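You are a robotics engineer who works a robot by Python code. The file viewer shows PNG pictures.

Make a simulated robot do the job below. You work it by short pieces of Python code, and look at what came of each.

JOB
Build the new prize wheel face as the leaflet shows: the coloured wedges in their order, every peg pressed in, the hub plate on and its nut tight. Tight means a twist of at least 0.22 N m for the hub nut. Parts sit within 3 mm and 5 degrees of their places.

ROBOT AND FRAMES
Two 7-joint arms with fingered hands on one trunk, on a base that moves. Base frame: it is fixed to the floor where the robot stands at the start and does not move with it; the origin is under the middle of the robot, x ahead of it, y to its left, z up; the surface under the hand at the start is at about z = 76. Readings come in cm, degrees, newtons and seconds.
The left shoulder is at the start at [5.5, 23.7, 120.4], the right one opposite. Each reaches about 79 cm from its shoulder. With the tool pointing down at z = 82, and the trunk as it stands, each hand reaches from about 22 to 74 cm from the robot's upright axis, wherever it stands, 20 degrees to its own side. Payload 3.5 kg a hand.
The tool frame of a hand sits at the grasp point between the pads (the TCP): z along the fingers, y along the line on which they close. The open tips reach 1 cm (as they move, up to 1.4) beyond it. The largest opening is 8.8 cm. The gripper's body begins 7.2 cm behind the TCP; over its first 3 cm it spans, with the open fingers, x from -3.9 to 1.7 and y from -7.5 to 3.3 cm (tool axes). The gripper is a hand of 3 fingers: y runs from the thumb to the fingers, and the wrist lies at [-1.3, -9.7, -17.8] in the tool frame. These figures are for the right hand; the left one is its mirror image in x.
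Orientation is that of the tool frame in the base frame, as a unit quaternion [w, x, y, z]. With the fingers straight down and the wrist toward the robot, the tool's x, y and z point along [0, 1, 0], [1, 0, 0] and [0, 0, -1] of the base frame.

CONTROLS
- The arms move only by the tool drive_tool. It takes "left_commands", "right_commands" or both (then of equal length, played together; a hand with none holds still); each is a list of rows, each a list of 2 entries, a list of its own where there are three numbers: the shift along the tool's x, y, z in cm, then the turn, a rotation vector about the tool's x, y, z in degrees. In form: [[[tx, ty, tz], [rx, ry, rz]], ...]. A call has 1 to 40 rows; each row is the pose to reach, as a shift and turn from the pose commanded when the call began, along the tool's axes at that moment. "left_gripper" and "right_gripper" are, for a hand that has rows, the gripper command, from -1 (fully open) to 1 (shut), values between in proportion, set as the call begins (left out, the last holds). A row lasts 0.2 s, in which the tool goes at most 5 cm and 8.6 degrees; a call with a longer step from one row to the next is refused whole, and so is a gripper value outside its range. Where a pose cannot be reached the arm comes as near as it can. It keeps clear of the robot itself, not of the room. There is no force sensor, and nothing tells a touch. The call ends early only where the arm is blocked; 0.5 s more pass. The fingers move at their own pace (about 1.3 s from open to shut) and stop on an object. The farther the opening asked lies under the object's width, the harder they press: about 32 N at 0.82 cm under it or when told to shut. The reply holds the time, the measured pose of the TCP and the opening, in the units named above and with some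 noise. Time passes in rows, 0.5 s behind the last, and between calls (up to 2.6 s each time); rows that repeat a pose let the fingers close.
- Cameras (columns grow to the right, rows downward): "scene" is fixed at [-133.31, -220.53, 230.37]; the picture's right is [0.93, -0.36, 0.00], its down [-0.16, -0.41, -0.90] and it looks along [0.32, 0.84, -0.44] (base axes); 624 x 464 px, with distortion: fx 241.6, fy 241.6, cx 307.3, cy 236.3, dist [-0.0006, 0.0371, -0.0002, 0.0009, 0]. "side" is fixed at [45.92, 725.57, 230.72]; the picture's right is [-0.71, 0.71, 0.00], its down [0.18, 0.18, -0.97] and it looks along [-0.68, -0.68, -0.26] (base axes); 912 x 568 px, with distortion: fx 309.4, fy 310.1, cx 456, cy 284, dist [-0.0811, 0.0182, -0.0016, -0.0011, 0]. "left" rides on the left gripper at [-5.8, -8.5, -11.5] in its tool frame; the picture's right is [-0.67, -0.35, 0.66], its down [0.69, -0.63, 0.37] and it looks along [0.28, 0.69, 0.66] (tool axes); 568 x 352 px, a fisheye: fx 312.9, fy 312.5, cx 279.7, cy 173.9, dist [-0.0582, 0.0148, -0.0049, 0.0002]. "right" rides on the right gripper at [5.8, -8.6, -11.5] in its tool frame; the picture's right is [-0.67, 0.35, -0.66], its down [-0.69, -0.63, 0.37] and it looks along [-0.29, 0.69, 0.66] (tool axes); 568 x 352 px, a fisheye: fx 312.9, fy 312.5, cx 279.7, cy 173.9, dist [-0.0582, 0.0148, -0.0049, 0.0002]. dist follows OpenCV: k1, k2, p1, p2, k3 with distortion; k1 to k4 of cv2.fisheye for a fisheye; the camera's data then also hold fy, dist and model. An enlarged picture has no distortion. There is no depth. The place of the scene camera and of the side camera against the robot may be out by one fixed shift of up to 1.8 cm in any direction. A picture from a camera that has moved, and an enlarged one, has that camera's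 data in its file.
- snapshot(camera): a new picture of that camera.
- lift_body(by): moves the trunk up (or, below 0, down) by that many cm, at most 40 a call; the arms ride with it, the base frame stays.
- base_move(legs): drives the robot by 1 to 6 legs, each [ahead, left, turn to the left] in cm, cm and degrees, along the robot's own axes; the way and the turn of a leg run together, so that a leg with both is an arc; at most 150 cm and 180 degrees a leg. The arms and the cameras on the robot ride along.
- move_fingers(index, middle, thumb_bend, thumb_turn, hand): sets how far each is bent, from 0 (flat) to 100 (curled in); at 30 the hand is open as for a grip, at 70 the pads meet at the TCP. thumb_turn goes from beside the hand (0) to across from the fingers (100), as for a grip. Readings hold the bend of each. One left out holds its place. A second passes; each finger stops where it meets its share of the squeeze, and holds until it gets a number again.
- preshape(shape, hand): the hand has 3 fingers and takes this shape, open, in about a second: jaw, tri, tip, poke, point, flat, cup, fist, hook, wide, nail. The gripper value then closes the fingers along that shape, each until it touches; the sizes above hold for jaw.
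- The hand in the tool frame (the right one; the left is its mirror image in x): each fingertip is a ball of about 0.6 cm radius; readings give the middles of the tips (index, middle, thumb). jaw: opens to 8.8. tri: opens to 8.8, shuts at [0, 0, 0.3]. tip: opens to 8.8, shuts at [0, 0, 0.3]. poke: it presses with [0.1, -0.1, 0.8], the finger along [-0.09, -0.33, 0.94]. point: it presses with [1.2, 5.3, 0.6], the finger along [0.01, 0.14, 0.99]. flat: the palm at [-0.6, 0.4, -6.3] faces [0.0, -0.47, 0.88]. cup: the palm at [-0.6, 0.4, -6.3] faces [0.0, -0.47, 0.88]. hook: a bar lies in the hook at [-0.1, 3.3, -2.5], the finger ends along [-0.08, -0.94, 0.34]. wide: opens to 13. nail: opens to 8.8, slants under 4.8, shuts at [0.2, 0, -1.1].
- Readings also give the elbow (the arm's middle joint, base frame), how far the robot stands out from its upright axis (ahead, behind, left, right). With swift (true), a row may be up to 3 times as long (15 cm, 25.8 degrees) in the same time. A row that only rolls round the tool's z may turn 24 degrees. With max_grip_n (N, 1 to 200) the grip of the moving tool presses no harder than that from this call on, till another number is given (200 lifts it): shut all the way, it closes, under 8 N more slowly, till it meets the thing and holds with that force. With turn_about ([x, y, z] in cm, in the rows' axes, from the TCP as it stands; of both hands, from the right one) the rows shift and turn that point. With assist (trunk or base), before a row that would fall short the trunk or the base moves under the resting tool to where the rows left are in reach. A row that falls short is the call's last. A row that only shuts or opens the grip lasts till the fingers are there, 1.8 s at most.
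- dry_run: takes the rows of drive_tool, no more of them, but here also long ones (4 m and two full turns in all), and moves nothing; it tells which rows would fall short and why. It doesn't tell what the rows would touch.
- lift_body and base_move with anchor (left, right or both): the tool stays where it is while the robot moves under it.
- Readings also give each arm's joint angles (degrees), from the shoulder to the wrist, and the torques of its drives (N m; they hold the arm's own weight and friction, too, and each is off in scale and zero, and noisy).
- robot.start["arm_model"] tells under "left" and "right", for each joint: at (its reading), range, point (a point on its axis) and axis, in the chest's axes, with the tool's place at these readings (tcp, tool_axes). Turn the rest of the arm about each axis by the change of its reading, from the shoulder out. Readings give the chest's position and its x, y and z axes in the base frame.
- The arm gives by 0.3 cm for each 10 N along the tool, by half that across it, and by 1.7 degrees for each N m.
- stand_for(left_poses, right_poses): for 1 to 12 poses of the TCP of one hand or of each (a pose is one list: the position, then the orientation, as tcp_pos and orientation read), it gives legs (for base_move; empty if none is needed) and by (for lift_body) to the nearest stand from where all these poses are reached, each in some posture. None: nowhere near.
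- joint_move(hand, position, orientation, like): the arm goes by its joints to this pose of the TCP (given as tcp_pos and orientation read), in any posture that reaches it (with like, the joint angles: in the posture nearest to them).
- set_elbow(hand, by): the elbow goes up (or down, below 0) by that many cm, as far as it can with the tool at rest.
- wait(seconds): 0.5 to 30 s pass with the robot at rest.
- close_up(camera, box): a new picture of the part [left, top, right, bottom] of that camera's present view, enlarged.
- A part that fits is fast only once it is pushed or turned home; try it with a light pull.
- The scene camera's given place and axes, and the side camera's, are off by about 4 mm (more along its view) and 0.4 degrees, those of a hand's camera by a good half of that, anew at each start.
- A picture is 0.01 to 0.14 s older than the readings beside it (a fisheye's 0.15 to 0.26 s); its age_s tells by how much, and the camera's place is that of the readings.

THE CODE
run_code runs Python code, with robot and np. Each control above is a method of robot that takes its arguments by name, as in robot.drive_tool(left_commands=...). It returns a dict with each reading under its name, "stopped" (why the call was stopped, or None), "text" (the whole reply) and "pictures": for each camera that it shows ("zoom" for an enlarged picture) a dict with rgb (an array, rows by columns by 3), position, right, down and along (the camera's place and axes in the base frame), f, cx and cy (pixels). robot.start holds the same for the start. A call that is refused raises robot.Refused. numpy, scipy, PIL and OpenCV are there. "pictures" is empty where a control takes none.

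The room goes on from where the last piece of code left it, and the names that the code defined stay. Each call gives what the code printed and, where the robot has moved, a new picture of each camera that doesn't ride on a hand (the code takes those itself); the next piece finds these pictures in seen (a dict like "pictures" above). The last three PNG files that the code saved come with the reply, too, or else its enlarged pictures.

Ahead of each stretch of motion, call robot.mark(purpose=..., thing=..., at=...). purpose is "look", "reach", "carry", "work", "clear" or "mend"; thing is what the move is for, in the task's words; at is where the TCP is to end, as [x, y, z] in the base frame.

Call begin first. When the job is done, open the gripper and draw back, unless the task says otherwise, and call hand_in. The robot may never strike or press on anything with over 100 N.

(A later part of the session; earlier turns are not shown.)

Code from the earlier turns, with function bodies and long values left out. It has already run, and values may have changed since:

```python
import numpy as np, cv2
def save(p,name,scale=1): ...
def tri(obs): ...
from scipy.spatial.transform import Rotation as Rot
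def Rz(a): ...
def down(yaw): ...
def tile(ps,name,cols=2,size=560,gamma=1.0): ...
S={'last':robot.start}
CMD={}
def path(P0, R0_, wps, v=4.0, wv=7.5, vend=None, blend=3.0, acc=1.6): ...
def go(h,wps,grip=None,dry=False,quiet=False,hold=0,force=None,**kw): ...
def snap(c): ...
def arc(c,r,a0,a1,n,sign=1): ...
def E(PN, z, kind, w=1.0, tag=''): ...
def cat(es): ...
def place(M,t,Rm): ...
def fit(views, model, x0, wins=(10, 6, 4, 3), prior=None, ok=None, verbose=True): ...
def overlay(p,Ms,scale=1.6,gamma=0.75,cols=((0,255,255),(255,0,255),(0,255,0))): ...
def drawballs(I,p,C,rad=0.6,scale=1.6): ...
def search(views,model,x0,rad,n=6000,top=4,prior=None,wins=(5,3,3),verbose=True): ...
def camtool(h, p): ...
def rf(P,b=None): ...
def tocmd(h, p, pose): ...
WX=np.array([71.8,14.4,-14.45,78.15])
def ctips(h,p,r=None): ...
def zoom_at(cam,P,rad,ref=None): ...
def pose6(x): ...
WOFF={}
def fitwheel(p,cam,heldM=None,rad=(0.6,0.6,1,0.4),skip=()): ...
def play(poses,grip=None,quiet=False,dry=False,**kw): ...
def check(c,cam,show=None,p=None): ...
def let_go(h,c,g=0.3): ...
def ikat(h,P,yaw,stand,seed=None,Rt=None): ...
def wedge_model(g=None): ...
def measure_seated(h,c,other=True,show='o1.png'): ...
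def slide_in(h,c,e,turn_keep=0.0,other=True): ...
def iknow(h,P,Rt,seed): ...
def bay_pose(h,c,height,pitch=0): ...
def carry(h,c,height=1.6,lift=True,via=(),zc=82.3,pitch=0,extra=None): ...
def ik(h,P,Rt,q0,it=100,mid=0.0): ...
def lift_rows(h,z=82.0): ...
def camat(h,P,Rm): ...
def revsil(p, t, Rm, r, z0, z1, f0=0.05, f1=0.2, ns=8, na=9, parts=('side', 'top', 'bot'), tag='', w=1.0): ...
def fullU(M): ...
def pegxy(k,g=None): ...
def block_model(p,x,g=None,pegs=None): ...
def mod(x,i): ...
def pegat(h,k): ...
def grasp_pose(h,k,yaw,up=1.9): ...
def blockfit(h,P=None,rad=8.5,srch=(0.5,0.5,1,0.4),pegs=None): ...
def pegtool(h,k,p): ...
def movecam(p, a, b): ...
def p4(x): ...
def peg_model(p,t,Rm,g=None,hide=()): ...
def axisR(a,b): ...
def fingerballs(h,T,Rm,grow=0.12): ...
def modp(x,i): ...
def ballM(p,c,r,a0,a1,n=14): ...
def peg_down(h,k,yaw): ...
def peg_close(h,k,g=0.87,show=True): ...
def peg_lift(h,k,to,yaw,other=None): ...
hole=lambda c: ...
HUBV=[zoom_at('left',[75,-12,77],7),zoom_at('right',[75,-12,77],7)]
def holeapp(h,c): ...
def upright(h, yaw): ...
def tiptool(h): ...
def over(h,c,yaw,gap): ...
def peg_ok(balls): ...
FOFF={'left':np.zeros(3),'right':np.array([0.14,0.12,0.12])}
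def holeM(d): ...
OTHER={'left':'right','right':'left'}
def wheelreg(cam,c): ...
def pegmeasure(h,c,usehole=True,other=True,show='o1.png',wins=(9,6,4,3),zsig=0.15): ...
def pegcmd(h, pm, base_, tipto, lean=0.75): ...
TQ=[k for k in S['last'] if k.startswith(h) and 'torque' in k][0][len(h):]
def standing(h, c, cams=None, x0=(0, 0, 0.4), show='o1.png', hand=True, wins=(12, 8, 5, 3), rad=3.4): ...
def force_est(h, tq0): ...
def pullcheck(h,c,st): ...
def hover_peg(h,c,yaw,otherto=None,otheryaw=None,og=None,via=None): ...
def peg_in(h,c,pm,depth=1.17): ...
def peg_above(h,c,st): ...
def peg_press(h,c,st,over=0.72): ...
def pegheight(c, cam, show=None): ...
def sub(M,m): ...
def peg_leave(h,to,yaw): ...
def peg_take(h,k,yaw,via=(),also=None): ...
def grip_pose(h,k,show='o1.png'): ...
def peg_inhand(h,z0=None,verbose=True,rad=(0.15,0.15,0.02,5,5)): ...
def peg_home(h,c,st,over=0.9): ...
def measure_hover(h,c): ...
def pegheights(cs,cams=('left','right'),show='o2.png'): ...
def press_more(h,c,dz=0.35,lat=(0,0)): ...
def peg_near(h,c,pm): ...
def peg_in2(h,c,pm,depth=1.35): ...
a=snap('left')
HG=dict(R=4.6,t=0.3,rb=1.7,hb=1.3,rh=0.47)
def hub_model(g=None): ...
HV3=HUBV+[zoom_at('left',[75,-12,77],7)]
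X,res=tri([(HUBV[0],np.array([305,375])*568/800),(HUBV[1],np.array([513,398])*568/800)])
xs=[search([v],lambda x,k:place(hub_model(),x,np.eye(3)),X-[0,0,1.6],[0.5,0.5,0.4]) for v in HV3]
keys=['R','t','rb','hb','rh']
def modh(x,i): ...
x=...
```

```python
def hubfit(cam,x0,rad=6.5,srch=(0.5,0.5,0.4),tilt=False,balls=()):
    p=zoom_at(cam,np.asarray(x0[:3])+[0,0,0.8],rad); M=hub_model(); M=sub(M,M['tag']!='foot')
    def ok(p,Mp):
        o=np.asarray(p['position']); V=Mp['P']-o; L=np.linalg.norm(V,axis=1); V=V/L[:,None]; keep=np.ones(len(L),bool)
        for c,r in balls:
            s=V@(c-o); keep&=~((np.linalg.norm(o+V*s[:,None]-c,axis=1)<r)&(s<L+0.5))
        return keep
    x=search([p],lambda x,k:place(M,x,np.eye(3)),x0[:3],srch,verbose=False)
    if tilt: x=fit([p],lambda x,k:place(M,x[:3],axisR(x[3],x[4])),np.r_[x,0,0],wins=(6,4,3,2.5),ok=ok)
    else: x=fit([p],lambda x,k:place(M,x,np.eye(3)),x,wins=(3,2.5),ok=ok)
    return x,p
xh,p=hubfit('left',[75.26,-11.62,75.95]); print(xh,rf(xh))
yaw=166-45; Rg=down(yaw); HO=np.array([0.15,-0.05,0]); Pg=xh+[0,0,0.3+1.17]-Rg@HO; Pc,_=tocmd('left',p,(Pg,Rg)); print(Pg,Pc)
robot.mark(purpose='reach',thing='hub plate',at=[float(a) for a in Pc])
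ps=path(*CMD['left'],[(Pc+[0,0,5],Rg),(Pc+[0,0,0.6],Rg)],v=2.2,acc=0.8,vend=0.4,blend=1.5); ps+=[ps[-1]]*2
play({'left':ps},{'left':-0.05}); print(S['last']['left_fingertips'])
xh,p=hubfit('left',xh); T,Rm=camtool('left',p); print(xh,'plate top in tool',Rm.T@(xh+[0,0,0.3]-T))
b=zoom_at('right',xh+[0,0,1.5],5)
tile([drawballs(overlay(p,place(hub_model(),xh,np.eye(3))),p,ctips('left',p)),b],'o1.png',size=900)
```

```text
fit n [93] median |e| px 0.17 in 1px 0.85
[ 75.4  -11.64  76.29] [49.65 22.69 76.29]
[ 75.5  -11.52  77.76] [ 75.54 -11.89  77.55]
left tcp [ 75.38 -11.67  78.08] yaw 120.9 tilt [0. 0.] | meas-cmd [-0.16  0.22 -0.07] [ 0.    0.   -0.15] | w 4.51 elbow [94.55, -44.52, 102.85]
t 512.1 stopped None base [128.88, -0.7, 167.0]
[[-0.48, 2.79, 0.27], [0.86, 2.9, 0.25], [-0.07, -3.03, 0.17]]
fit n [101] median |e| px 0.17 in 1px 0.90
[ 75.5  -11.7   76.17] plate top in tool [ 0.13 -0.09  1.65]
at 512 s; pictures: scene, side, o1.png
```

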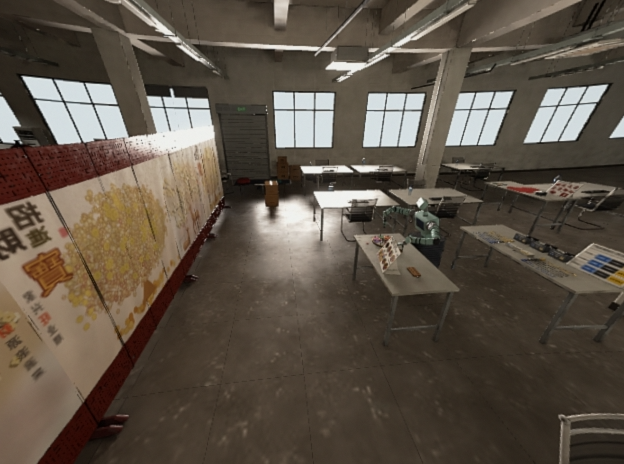

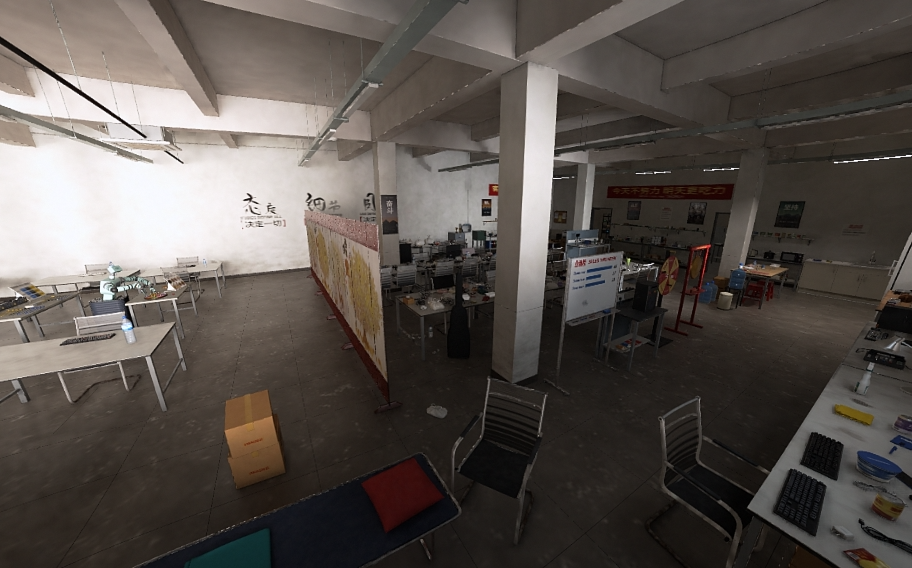

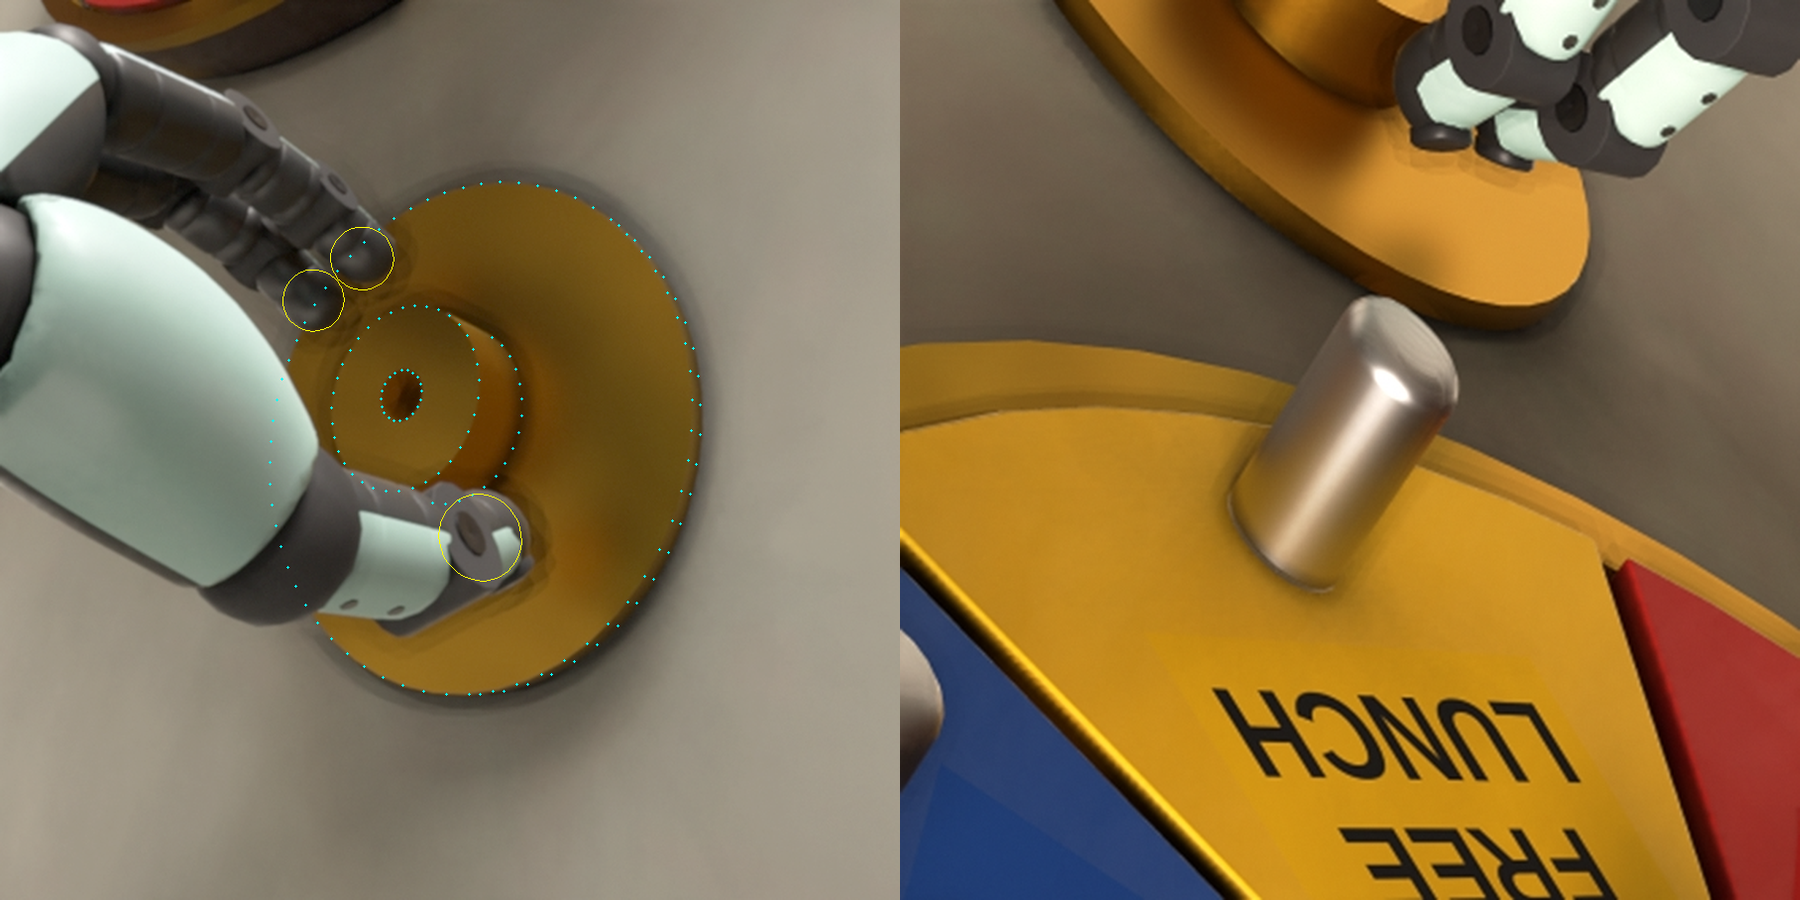

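```python
P,Rm=CMD['left']; g_=(P+[0,0,-0.56],Rm); play({'left':path(P,Rm,[g_],v=0.35,vend=0.3)},quiet=True)
play({'left':[g_]*3},{'left':0.45},max_grip_n=24); print(S['last']['left_fingertips'])
xh2,p=hubfit('left',xh,tilt=True); T,Rm=camtool('left',p); print(xh2,'plate top in tool',Rm.T@(xh2[:3]+[0,0,0.3]-T))
tile([drawballs(overlay(p,place(hub_model(),xh2[:3],axisR(*xh2[3:]))),p,ctips('left',p)),zoom_at('right',xh+[0,0,1.5],7)],'o1.png',size=900)
```

```text
left tcp [ 75.37 -11.97  77.69] yaw 121.0 tilt [-0.08 -0.14] | meas-cmd [-0.17 -0.08  0.1 ] [-0.14  0.08 -0.04] | w 2.54 elbow [94.66, -44.26, 102.25]
t 514.8 stopped None base [128.88, -0.7, 167.0]
[[-0.53, 1.87, 0.35], [0.82, 1.85, 0.29], [0.05, -2.02, 0.18]]
fit n [92] median |e| px 0.15 in 1px 0.91
[ 75.45 -11.94  76.27  -0.03  -0.11] plate top in tool [ 0.12 -0.12  1.1 ]
at 515 s; pictures: scene, side, o1.png
```

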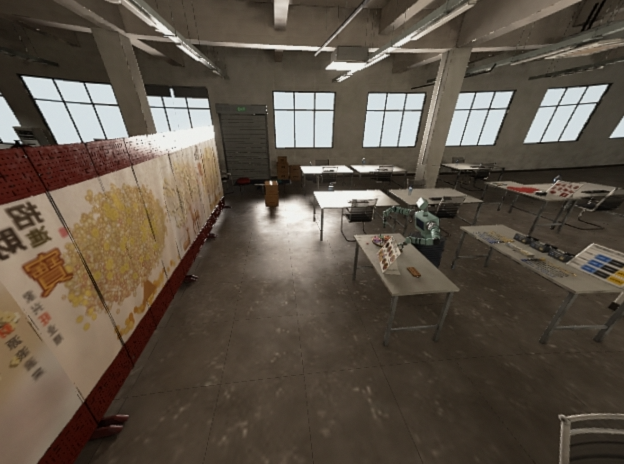

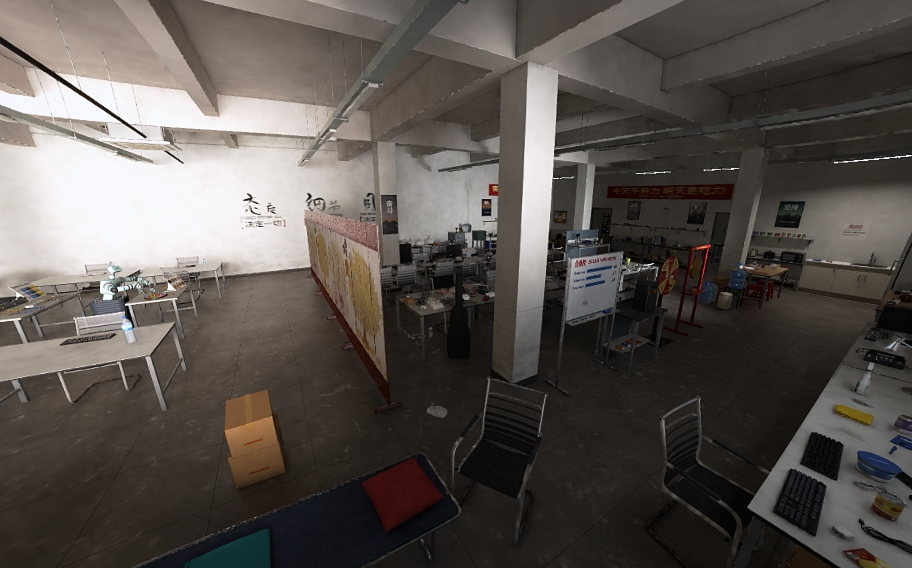

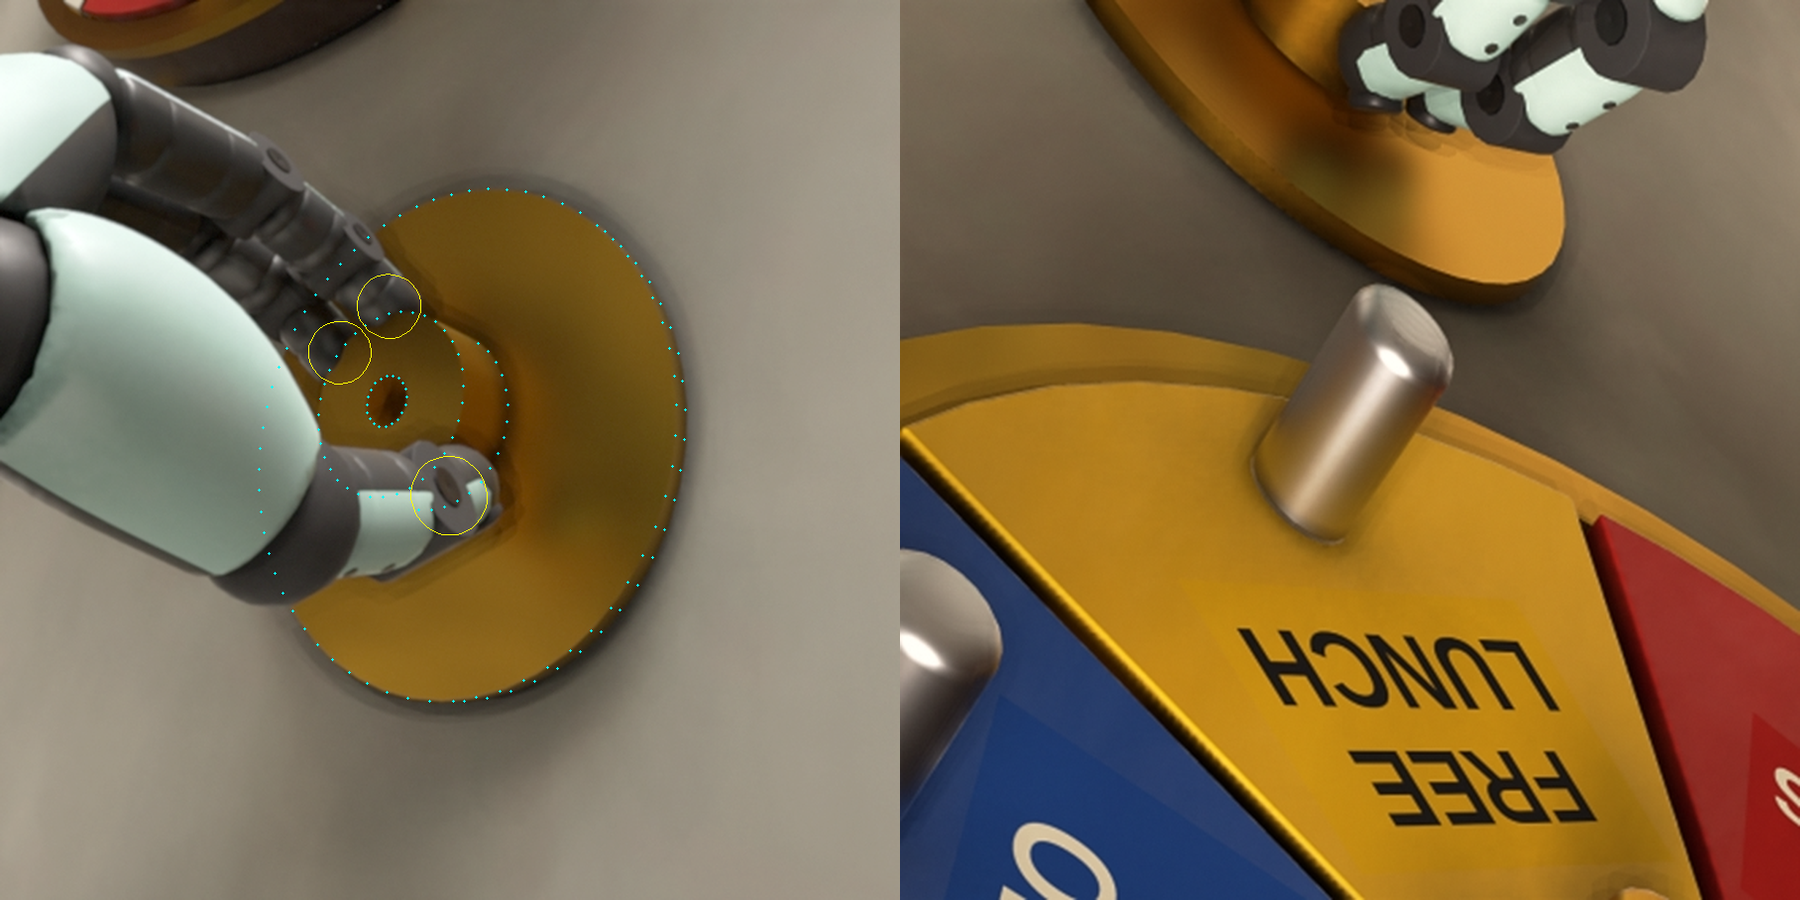

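```python
def wheelframe(cam,ctr=None,rad=15):
    p=zoom_at(cam,[WOFF[cam][0],WOFF[cam][1],79] if ctr is None else ctr,rad); xw,Ml=fitwheel(p,cam,rad=(0.7,0.7,1,0.4)); t,Rw=pose6(xw)
    return t+Rw@[0,0,0.77],Rw@Rz(-xw[2])      # origin: the centre, level with the wedges' tops
ID=(np.zeros(3),np.eye(3))
reg=wheelframe('right'); SV=movecam(zoom_at('right',reg[0]+[0,0,1.5],3),reg,ID)
ms=lambda x,i:revsil(SV,np.array([x[0],x[1],0]),np.eye(3),x[2],0.3,x[3],f1=0.08,ns=16,na=11,parts=('side','top'),tag='stud')
x=fit([SV],ms,[0,0,0.4,3.2],wins=(14,9,5,3),prior=lambda x:x[:2]/0.05); print('stud',x); STUD=x
overlay(SV,ms(x,0)).save('o2.png')
P,Rm=CMD['left']; robot.mark(purpose='carry',thing='hub plate',at=[float(WX[0]),float(WX[1]),80.4])
ps=[CMD['left']]*2+path(P,Rm,[(P+[0,0,1.6],None)],v=0.7,vend=0.5); ps+=[ps[-1]]
play({'left':ps},{'left':0.55},max_grip_n=24); print(S['last']['left_fingertips'])
xh2,p=hubfit('left',xh2[:3]+[0,0,1.6],tilt=True); T,Rm=camtool('left',p); print(xh2,'plate top in tool',Rm.T@(xh2[:3]+[0,0,0.3]-T))
tile([drawballs(overlay(p,place(hub_model(),xh2[:3],axisR(*xh2[3:]))),p,ctips('left',p)),zoom_at('right',xh+[0,0,1.5],7)],'o1.png',size=700)
```

```text
fit n [1087] median |e| px 0.16 in 1px 0.97
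fit n [41] median |e| px 0.33 in 1px 0.83
stud [-0.01  0.01  0.38  3.04]
left tcp [ 75.47 -11.74  79.34] yaw 121.0 tilt [-0.08 -0.14] | meas-cmd [-0.07  0.15  0.15] [-0.14  0.08 -0.04] | w 2.3 elbow [94.95, -44.81, 103.28]
t 516.7 stopped None base [128.88, -0.7, 167.0]
[[-0.48, 1.72, 0.33], [0.99, 1.82, 0.35], [0.05, -2.02, 0.18]]
fit n [103] median |e| px 0.13 in 1px 0.92
[ 75.55 -11.97  77.71   0.29  -1.18] plate top in tool [ 0.16 -0.18  1.2 ]
at 517 s; pictures: scene, side, o2.png, o1.png
```

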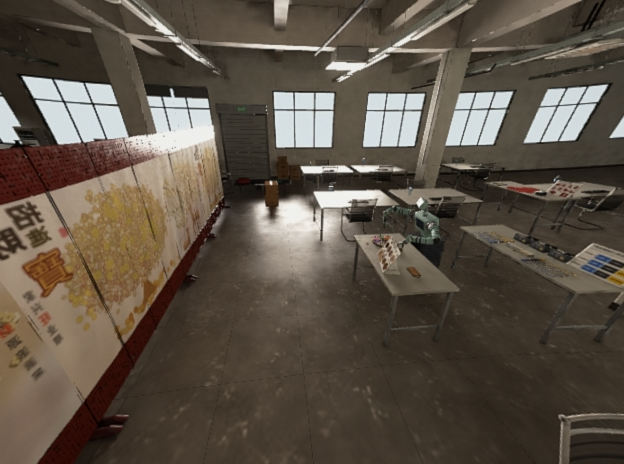

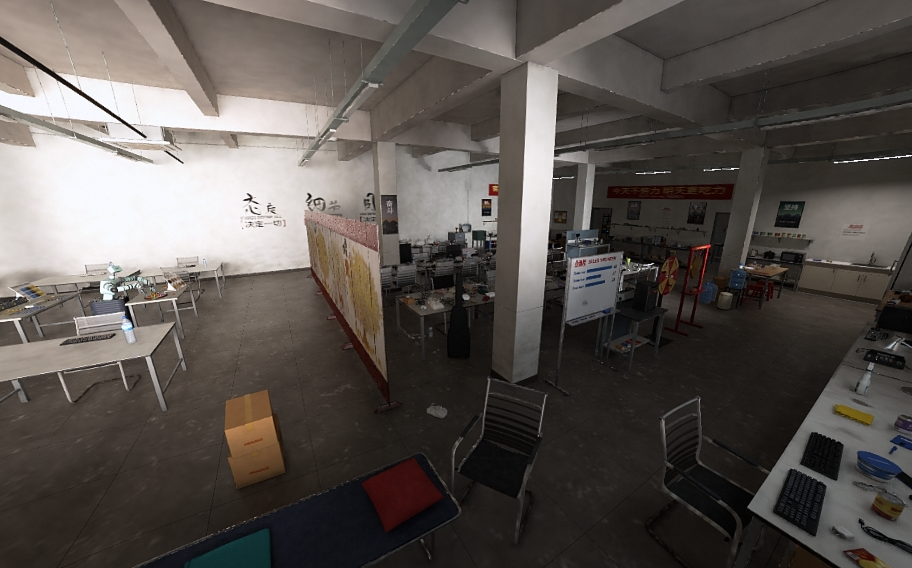

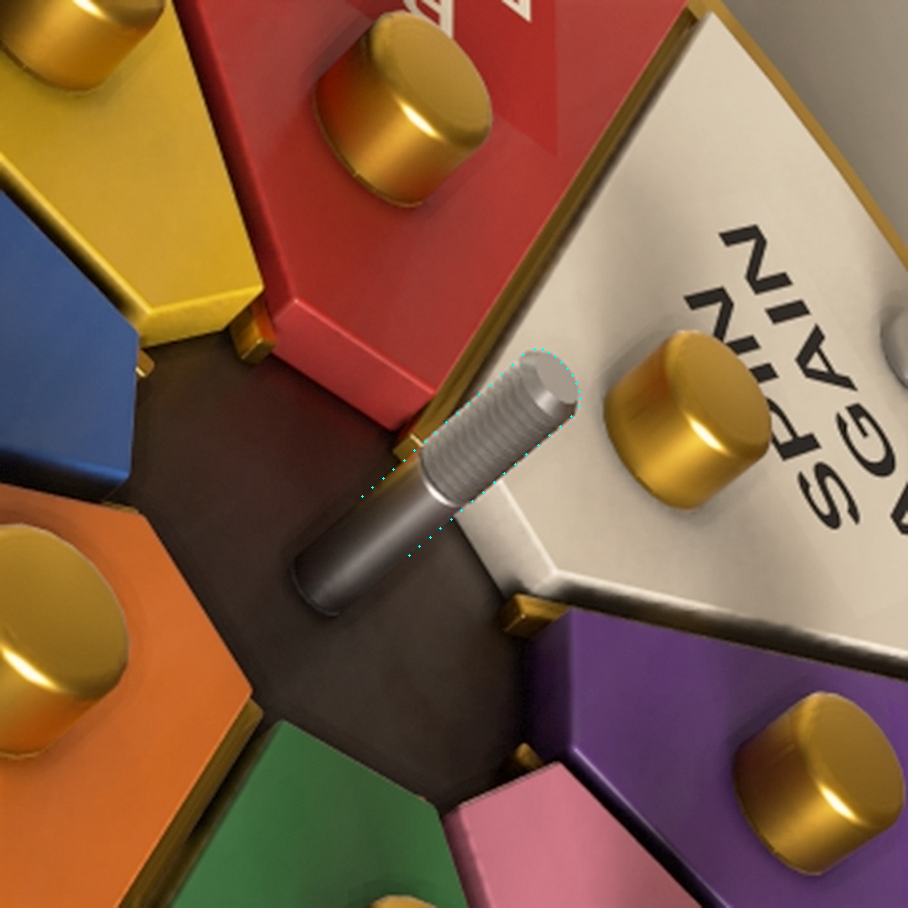

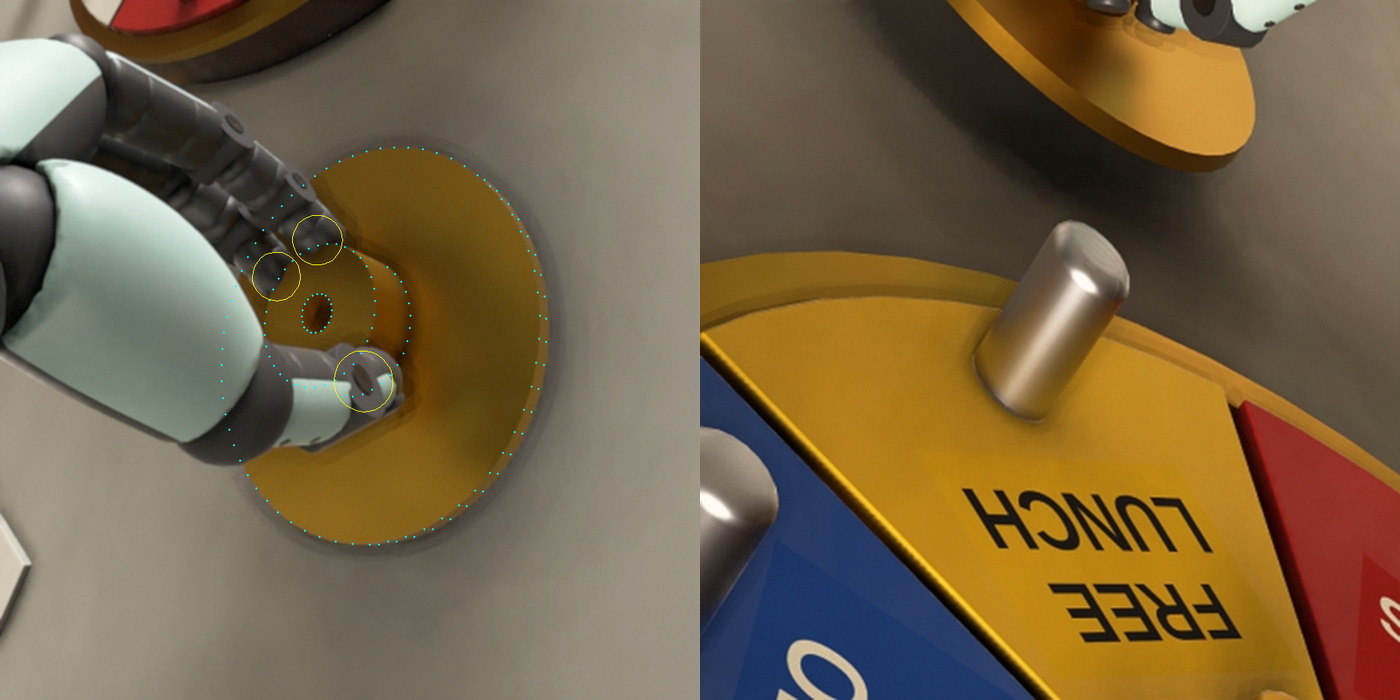

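```python
HG['t']=0.35
HH=(Rm.T@(xh2[:3]+axisR(*xh2[3:])@[0,0,0.3-0.35]-T),Rm.T@axisR(*xh2[3:]))      # plate's underside centre and axes in the tool
print(HH[0],WOFF['left'])
P,R0_=CMD['left']; ax=R0_@HH[1][:,2]; Rg=Rot.from_rotvec(0.7*np.cross(ax,[0,0,1.])).as_matrix()@R0_
ctr=np.array([71.95,14.35,78.15+0.77]); Pt=ctr+[0,0,3.05+0.75]-Rg@HH[0]
ps=path(P,R0_,[(np.r_[P[:2],Pt[2]+1.3],R0_),(Pt+[0,0,1.3],Rg),(Pt,Rg)],v=3.0,acc=1.0,vend=0.4,blend=1.6); ps+=[ps[-1]]*2
print(np.round([q[0] for q in ps],1).tolist())
play({'left':ps},dry=True); play({'left':ps}); print(S['last']['left_fingertips'])
def hubmeasure(h='left',show='o1.png',srch=(0.3,0.3,0.2,2,2),other=True):
    global HH
    cams=[h]+([OTHER[h]] if other else []); V=[]
    for cam in cams:
        reg=wheelframe(cam); zc=CMD[h][0][2]-1.2-78.9; V.append(movecam(zoom_at(cam,reg[0]+[0,0,zc],6.2),reg,ID))
    T,Rm=camtool(h,V[0]); balls=fingerballs(h,T+Rm@FOFF[h],Rm); M=hub_model()
    def ok(p,Mp):
        o=np.asarray(p['position']); D=Mp['P']-o; L=np.linalg.norm(D,axis=1); D=D/L[:,None]; keep=np.ones(len(L),bool)
        for c,r in balls:
            s=D@(c-o); keep&=~((np.linalg.norm(o+D*s[:,None]-c,axis=1)<r)&(s<L+0.5))
        return keep
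    t0=T+Rm@HH[0]; A0=Rm@HH[1]; m=lambda x,i:place(M,t0+x[:3],axisR(x[3],x[4])@A0)
    x=search(V,m,np.zeros(5),srch,n=3000,verbose=False); x=fit(V,m,x,wins=(3,2.5),ok=ok)
    t=t0+x[:3]; A=axisR(x[3],x[4])@A0; HH=(Rm.T@(t-T),Rm.T@A); print('plate underside',t,'lean',np.degrees(A[:2,2]),'| in tool',HH[0])
    if show: tile([overlay(v,m(x,i)) for i,v in enumerate(V)],show,size=850)
    return dict(tip=t,ax=A[:,2],V=V)
hm=hubmeasure()
```

```text
[ 0.16 -0.18  1.55] [ 71.99  14.74 -14.17  78.27]
[[75.5, -11.9, 80.4], [75.5, -11.9, 82.6], [75.5, -11.5, 85.1], [75.2, -9.0, 85.6], [74.8, -6.0, 85.6], [74.4, -3.0, 85.6], [74.0, -0.1, 85.6], [73.6, 2.9, 85.6], [73.2, 5.9, 85.6], [72.8, 8.8, 85.6], [72.4, 11.6, 85.6], [72.1, 13.6, 85.5], [72.0, 14.6, 85.0], [72.0, 14.6, 84.3], [72.0, 14.6, 84.3], [72.0, 14.6, 84.3]]
16 rows: every row is in reach
left tcp [71.97 14.69 84.2 ] yaw 120.7 tilt [-0.74 -0.32] | meas-cmd [-0.04  0.1  -0.06] [-0.06 -0.13 -0.26] | w 2.33 elbow [83.99, -21.98, 100.86]
t 520.4 stopped None base [128.88, -0.7, 167.0]
[[-0.69, 1.69, 0.38], [0.87, 1.82, 0.3], [-0.09, -1.93, 0.32]]
fit n [1016] median |e| px 0.29 in 1px 0.93
fit n [976] median |e| px 0.18 in 1px 0.97
fit n [107, 141] median |e| px 0.40 in 1px 0.82
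plate underside [-0.01  0.07  3.75] lean [-1.35 -1.67] | in tool [ 0.08 -0.19  1.5 ]
at 520 s; pictures: scene, side, o1.png
```

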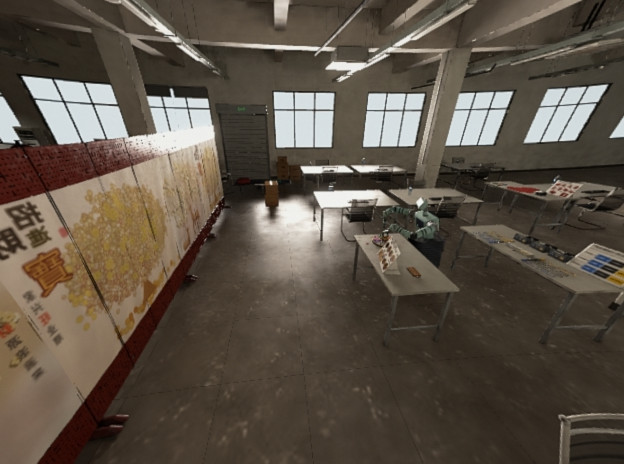

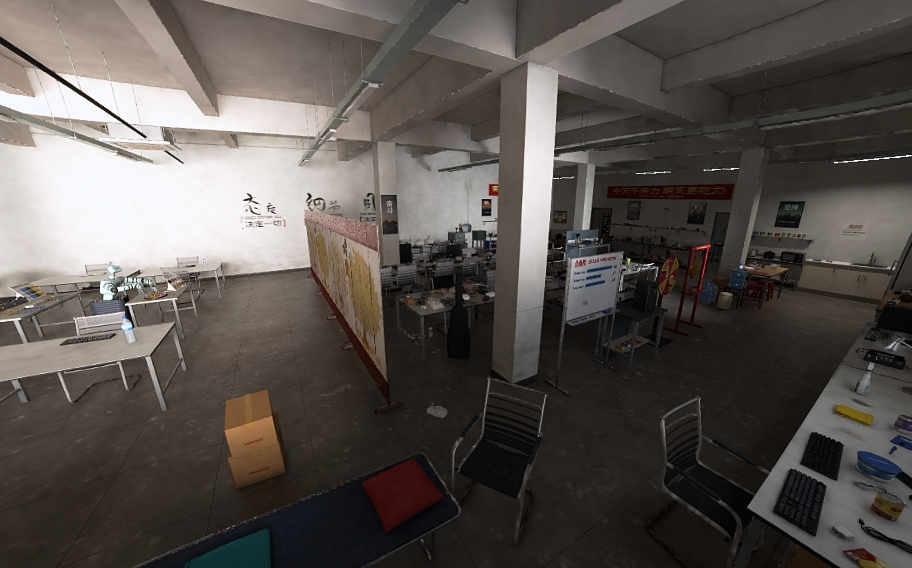

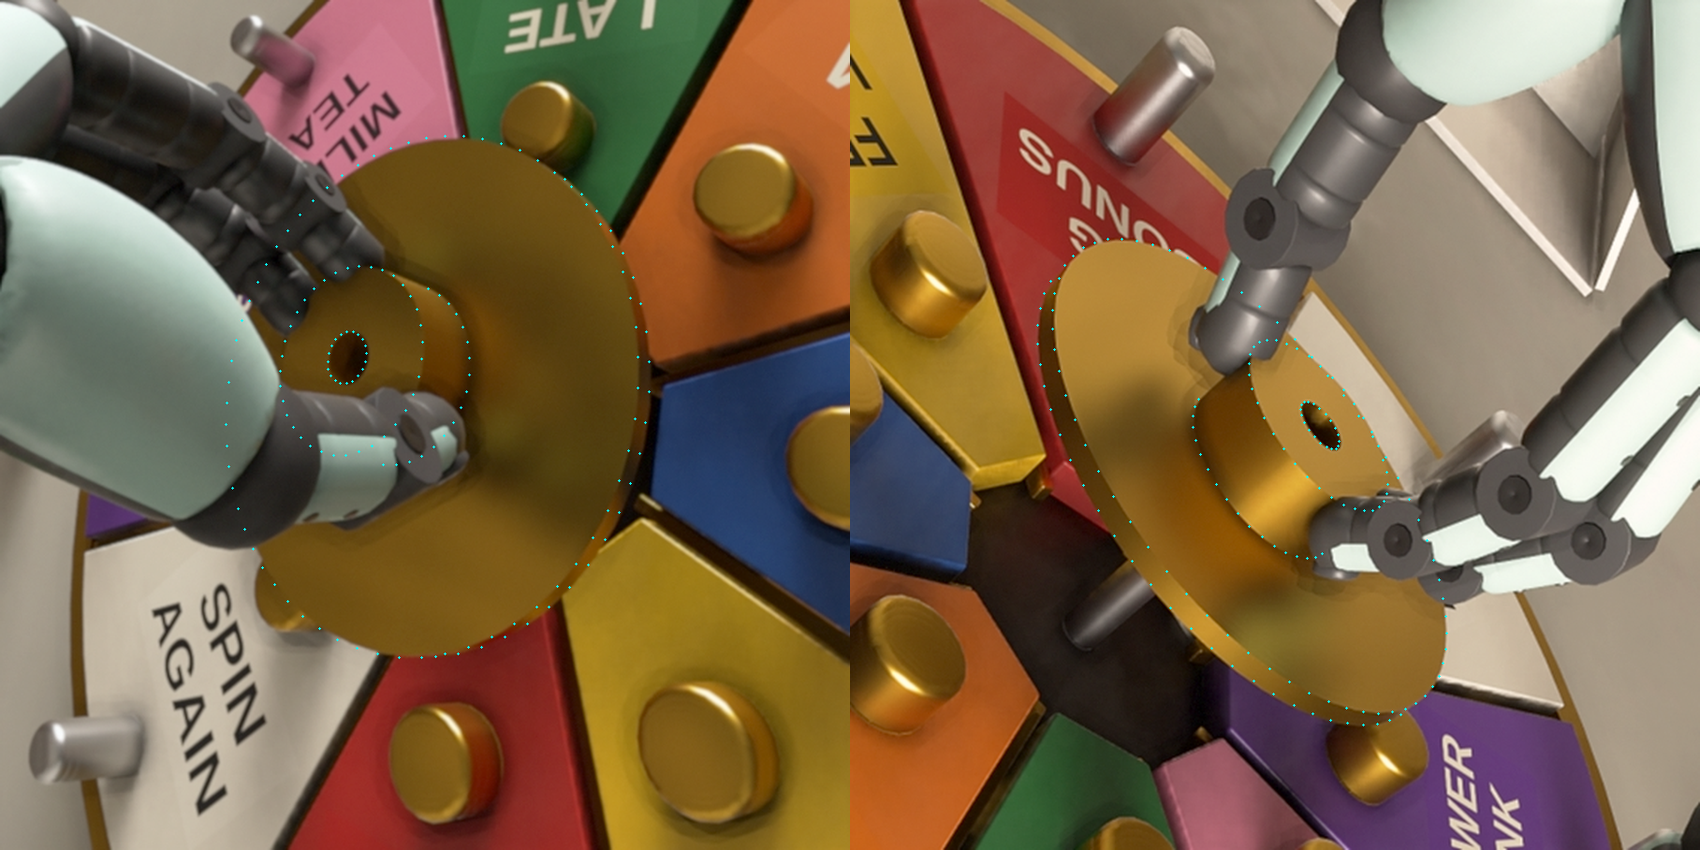

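```python
V=hm['V']; keys=['R','t','rb','hb','rh']; A0=Rot.from_rotvec(np.cross([0,0,1.],hm['ax'])).as_matrix()
T,Rm=camtool('left',V[0]); balls=fingerballs('left',T,Rm)
def okb(p,Mp):
    o=np.asarray(p['position']); D=Mp['P']-o; L=np.linalg.norm(D,axis=1); D=D/L[:,None]; keep=np.ones(len(L),bool)
    for c_,r in balls:
        s=D@(c_-o); keep&=~((np.linalg.norm(o+D*s[:,None]-c_,axis=1)<r)&(s<L+0.5))
    return keep
mm=lambda x,i:place(hub_model(dict(zip(keys,x[5:]))),hm['tip']+x[:3],axisR(x[3],x[4])@A0)
x=fit(V,mm,np.r_[np.zeros(5),4.5,0.4,1.6,1.3,0.44],wins=(4,3,2.5),ok=okb); print(hm['tip']+x[:3],np.degrees((axisR(x[3],x[4])@A0)[:2,2]),x[5:])
HG.update(zip(keys,x[5:])); hm2=dict(tip=hm['tip']+x[:3],ax=(axisR(x[3],x[4])@A0)[:,2])
ms=lambda x,i:revsil(V[1],np.array([x[0],x[1],0]),np.eye(3),0.37,-0.77,0.3,f0=0.01,f1=0.01,ns=10,na=9,parts=('side','bot'),tag='stud')
xs_=fit([V[1]],ms,[0,0],wins=(4,3),prior=lambda x:x/0.05); print('stud foot',xs_)
tile([overlay(V[0],mm(x,0)),overlay(V[1],[mm(x,1),ms(xs_,0)])],'o1.png',size=850)
```

```text
fit n [106, 140] median |e| px 0.31 in 1px 0.86
[-0.01  0.08  3.71] [-1.36 -1.67] [4.51 0.4  1.6  1.3  0.44]
fit n [17] median |e| px 0.08 in 1px 1.00
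stud foot [-0.01  0.  ]
at 520 s; pictures: o1.png
```

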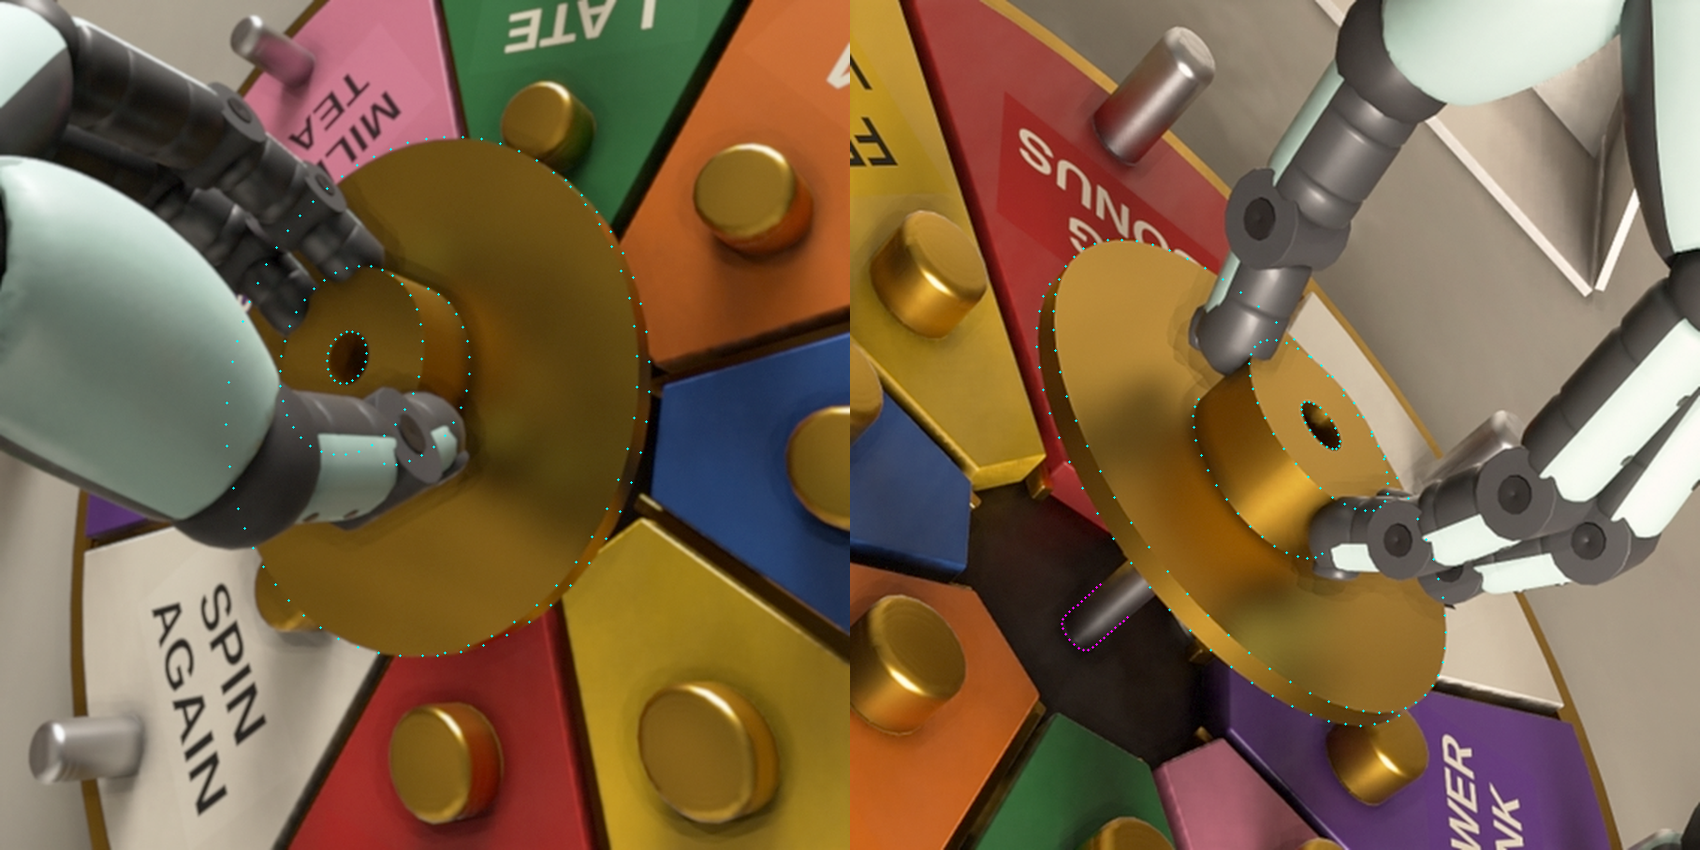

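```python
HH=(HH[0]+[0,0,0.04],HH[1])
def hubcmd(hm,B0,to,lean=0.9):
    P,Rm=B0; D=Rot.from_rotvec(lean*np.cross(hm['ax'],[0,0,1.])).as_matrix(); arm=Rm@HH[0]
    return P+arm+(np.asarray(to,float)-hm['tip'])-D@arm,D@Rm
B0=CMD['left']; a_=hubcmd(hm2,B0,[0,0,3.4]); b_=hubcmd(hm2,B0,[0,0,2.35])
ps=path(*B0,[a_],v=0.4,wv=1.2,vend=0.3)+[a_]+path(*a_,[b_],v=0.28,vend=0.28); ps+=[ps[-1]]*2
play({'left':ps}); hm=hubmeasure()
```

```text
left tcp [71.93 14.79 82.84] yaw 120.8 tilt [-2.35 -1.83] | meas-cmd [-0.12  0.23 -0.06] [-0.08  0.24 -0.25] | w 2.33 elbow [84.29, -21.83, 100.43]
t 522.4 stopped None base [128.88, -0.7, 167.0]
fit n [1005] median |e| px 0.28 in 1px 0.92
fit n [996] median |e| px 0.18 in 1px 0.96
fit n [105, 137] median |e| px 0.21 in 1px 0.95
plate underside [-0.05  0.02  2.36] lean [-0.21 -0.14] | in tool [ 0.12 -0.18  1.57]
at 522 s; pictures: scene, side, o1.png
```

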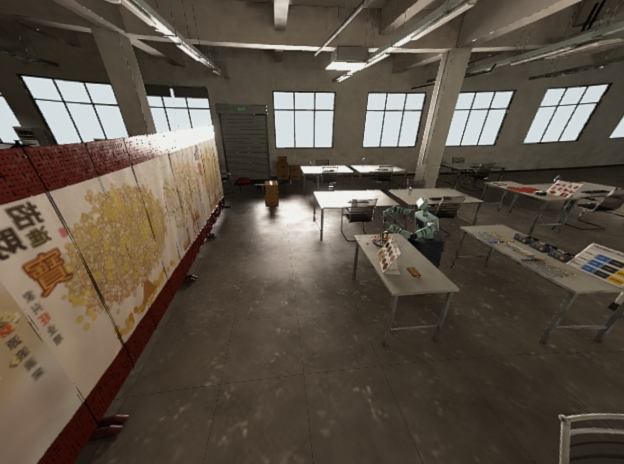

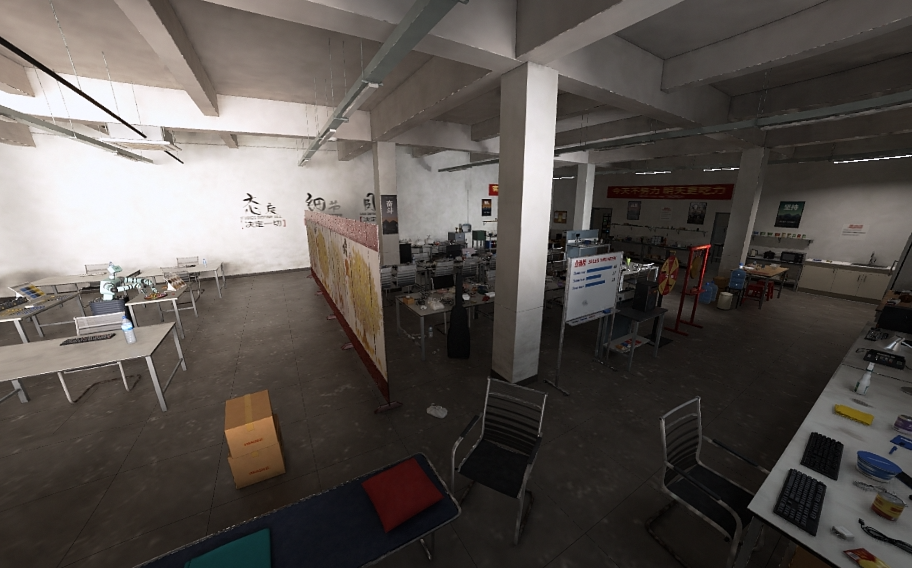

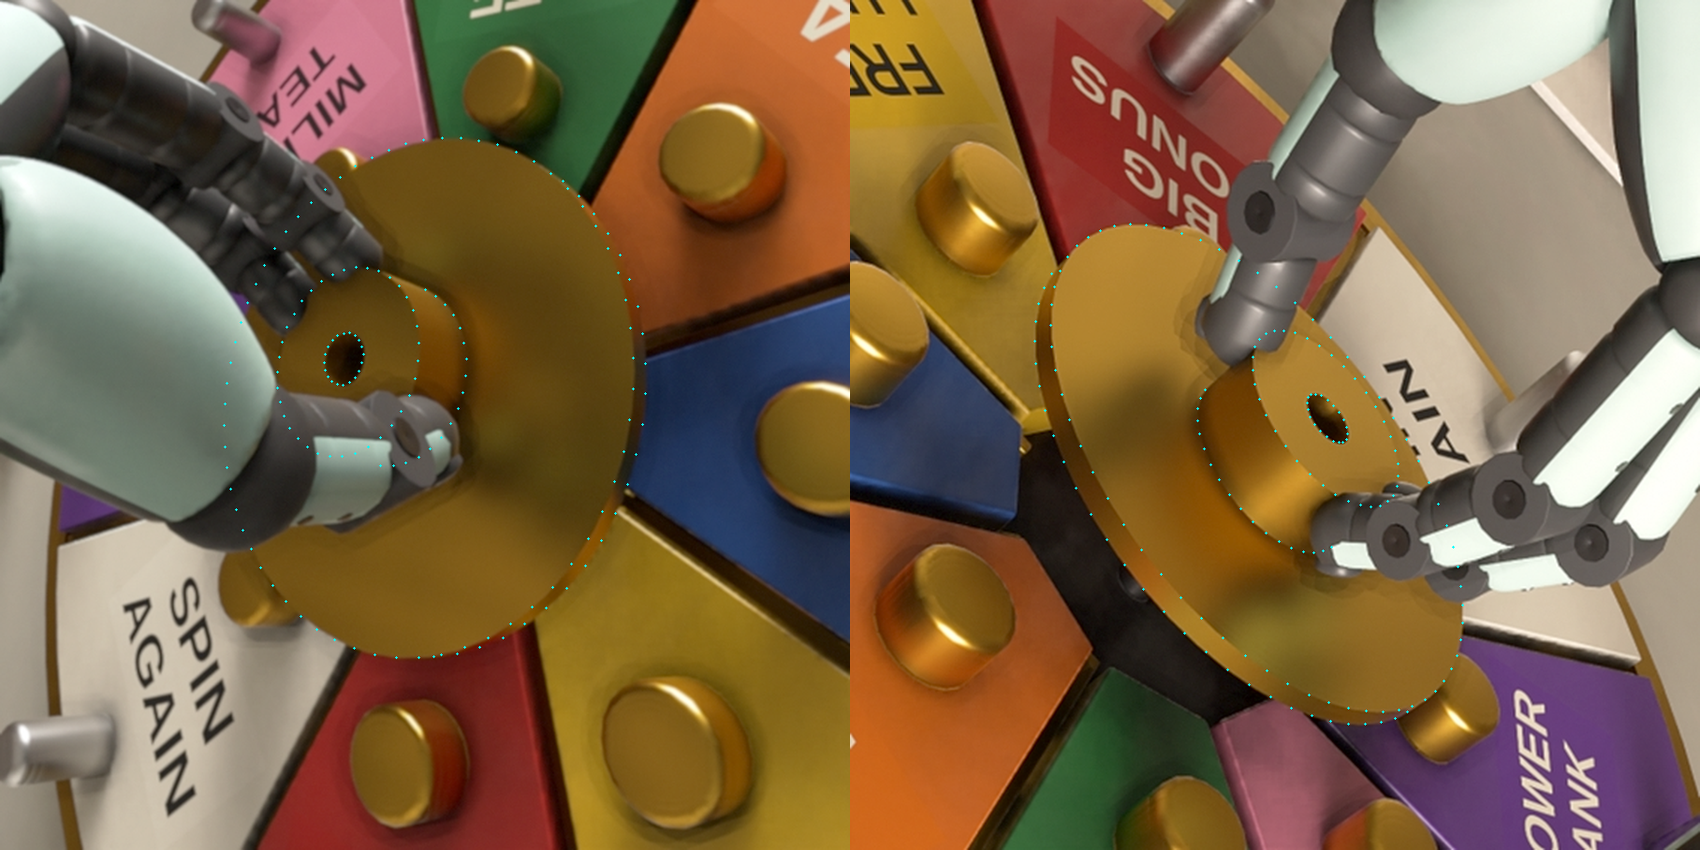

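```python
import inspect
B0=CMD['left']; b_=hubcmd(hm,B0,[0,0,-0.12])
print(B0[0],b_[0])
tq0=np.array(S['last']['left'+TQ])
robot.mark(purpose='carry',thing='hub plate',at=[float(a) for a in b_[0]])
r=go('left',[b_],v=0.45,acc=0.4,vend=0.2,hold=1)
print(force_est('left',tq0))
hm2=hubmeasure()
```

```text
[72.05 14.56 82.9 ] [72.11 14.54 80.42]
left tcp [72.08 14.67 80.54] yaw 120.9 tilt [-2.35 -1.84] | meas-cmd [-0.03  0.13  0.12] [ 0.05  0.06 -0.14] | w 2.34 elbow [84.62, -21.72, 98.76]
t 524.0 stopped None base [128.88, -0.7, 167.0]
[ 0.72 -1.11  4.27]
fit n [962] median |e| px 0.32 in 1px 0.94
fit n [953] median |e| px 0.17 in 1px 0.97
fit n [97, 126] median |e| px 0.20 in 1px 0.92
plate underside [ 0.04 -0.    0.  ] lean [ 0.15 -0.02] | in tool [ 0.15 -0.18  1.55]
at 524 s; pictures: scene, side, o1.png
```

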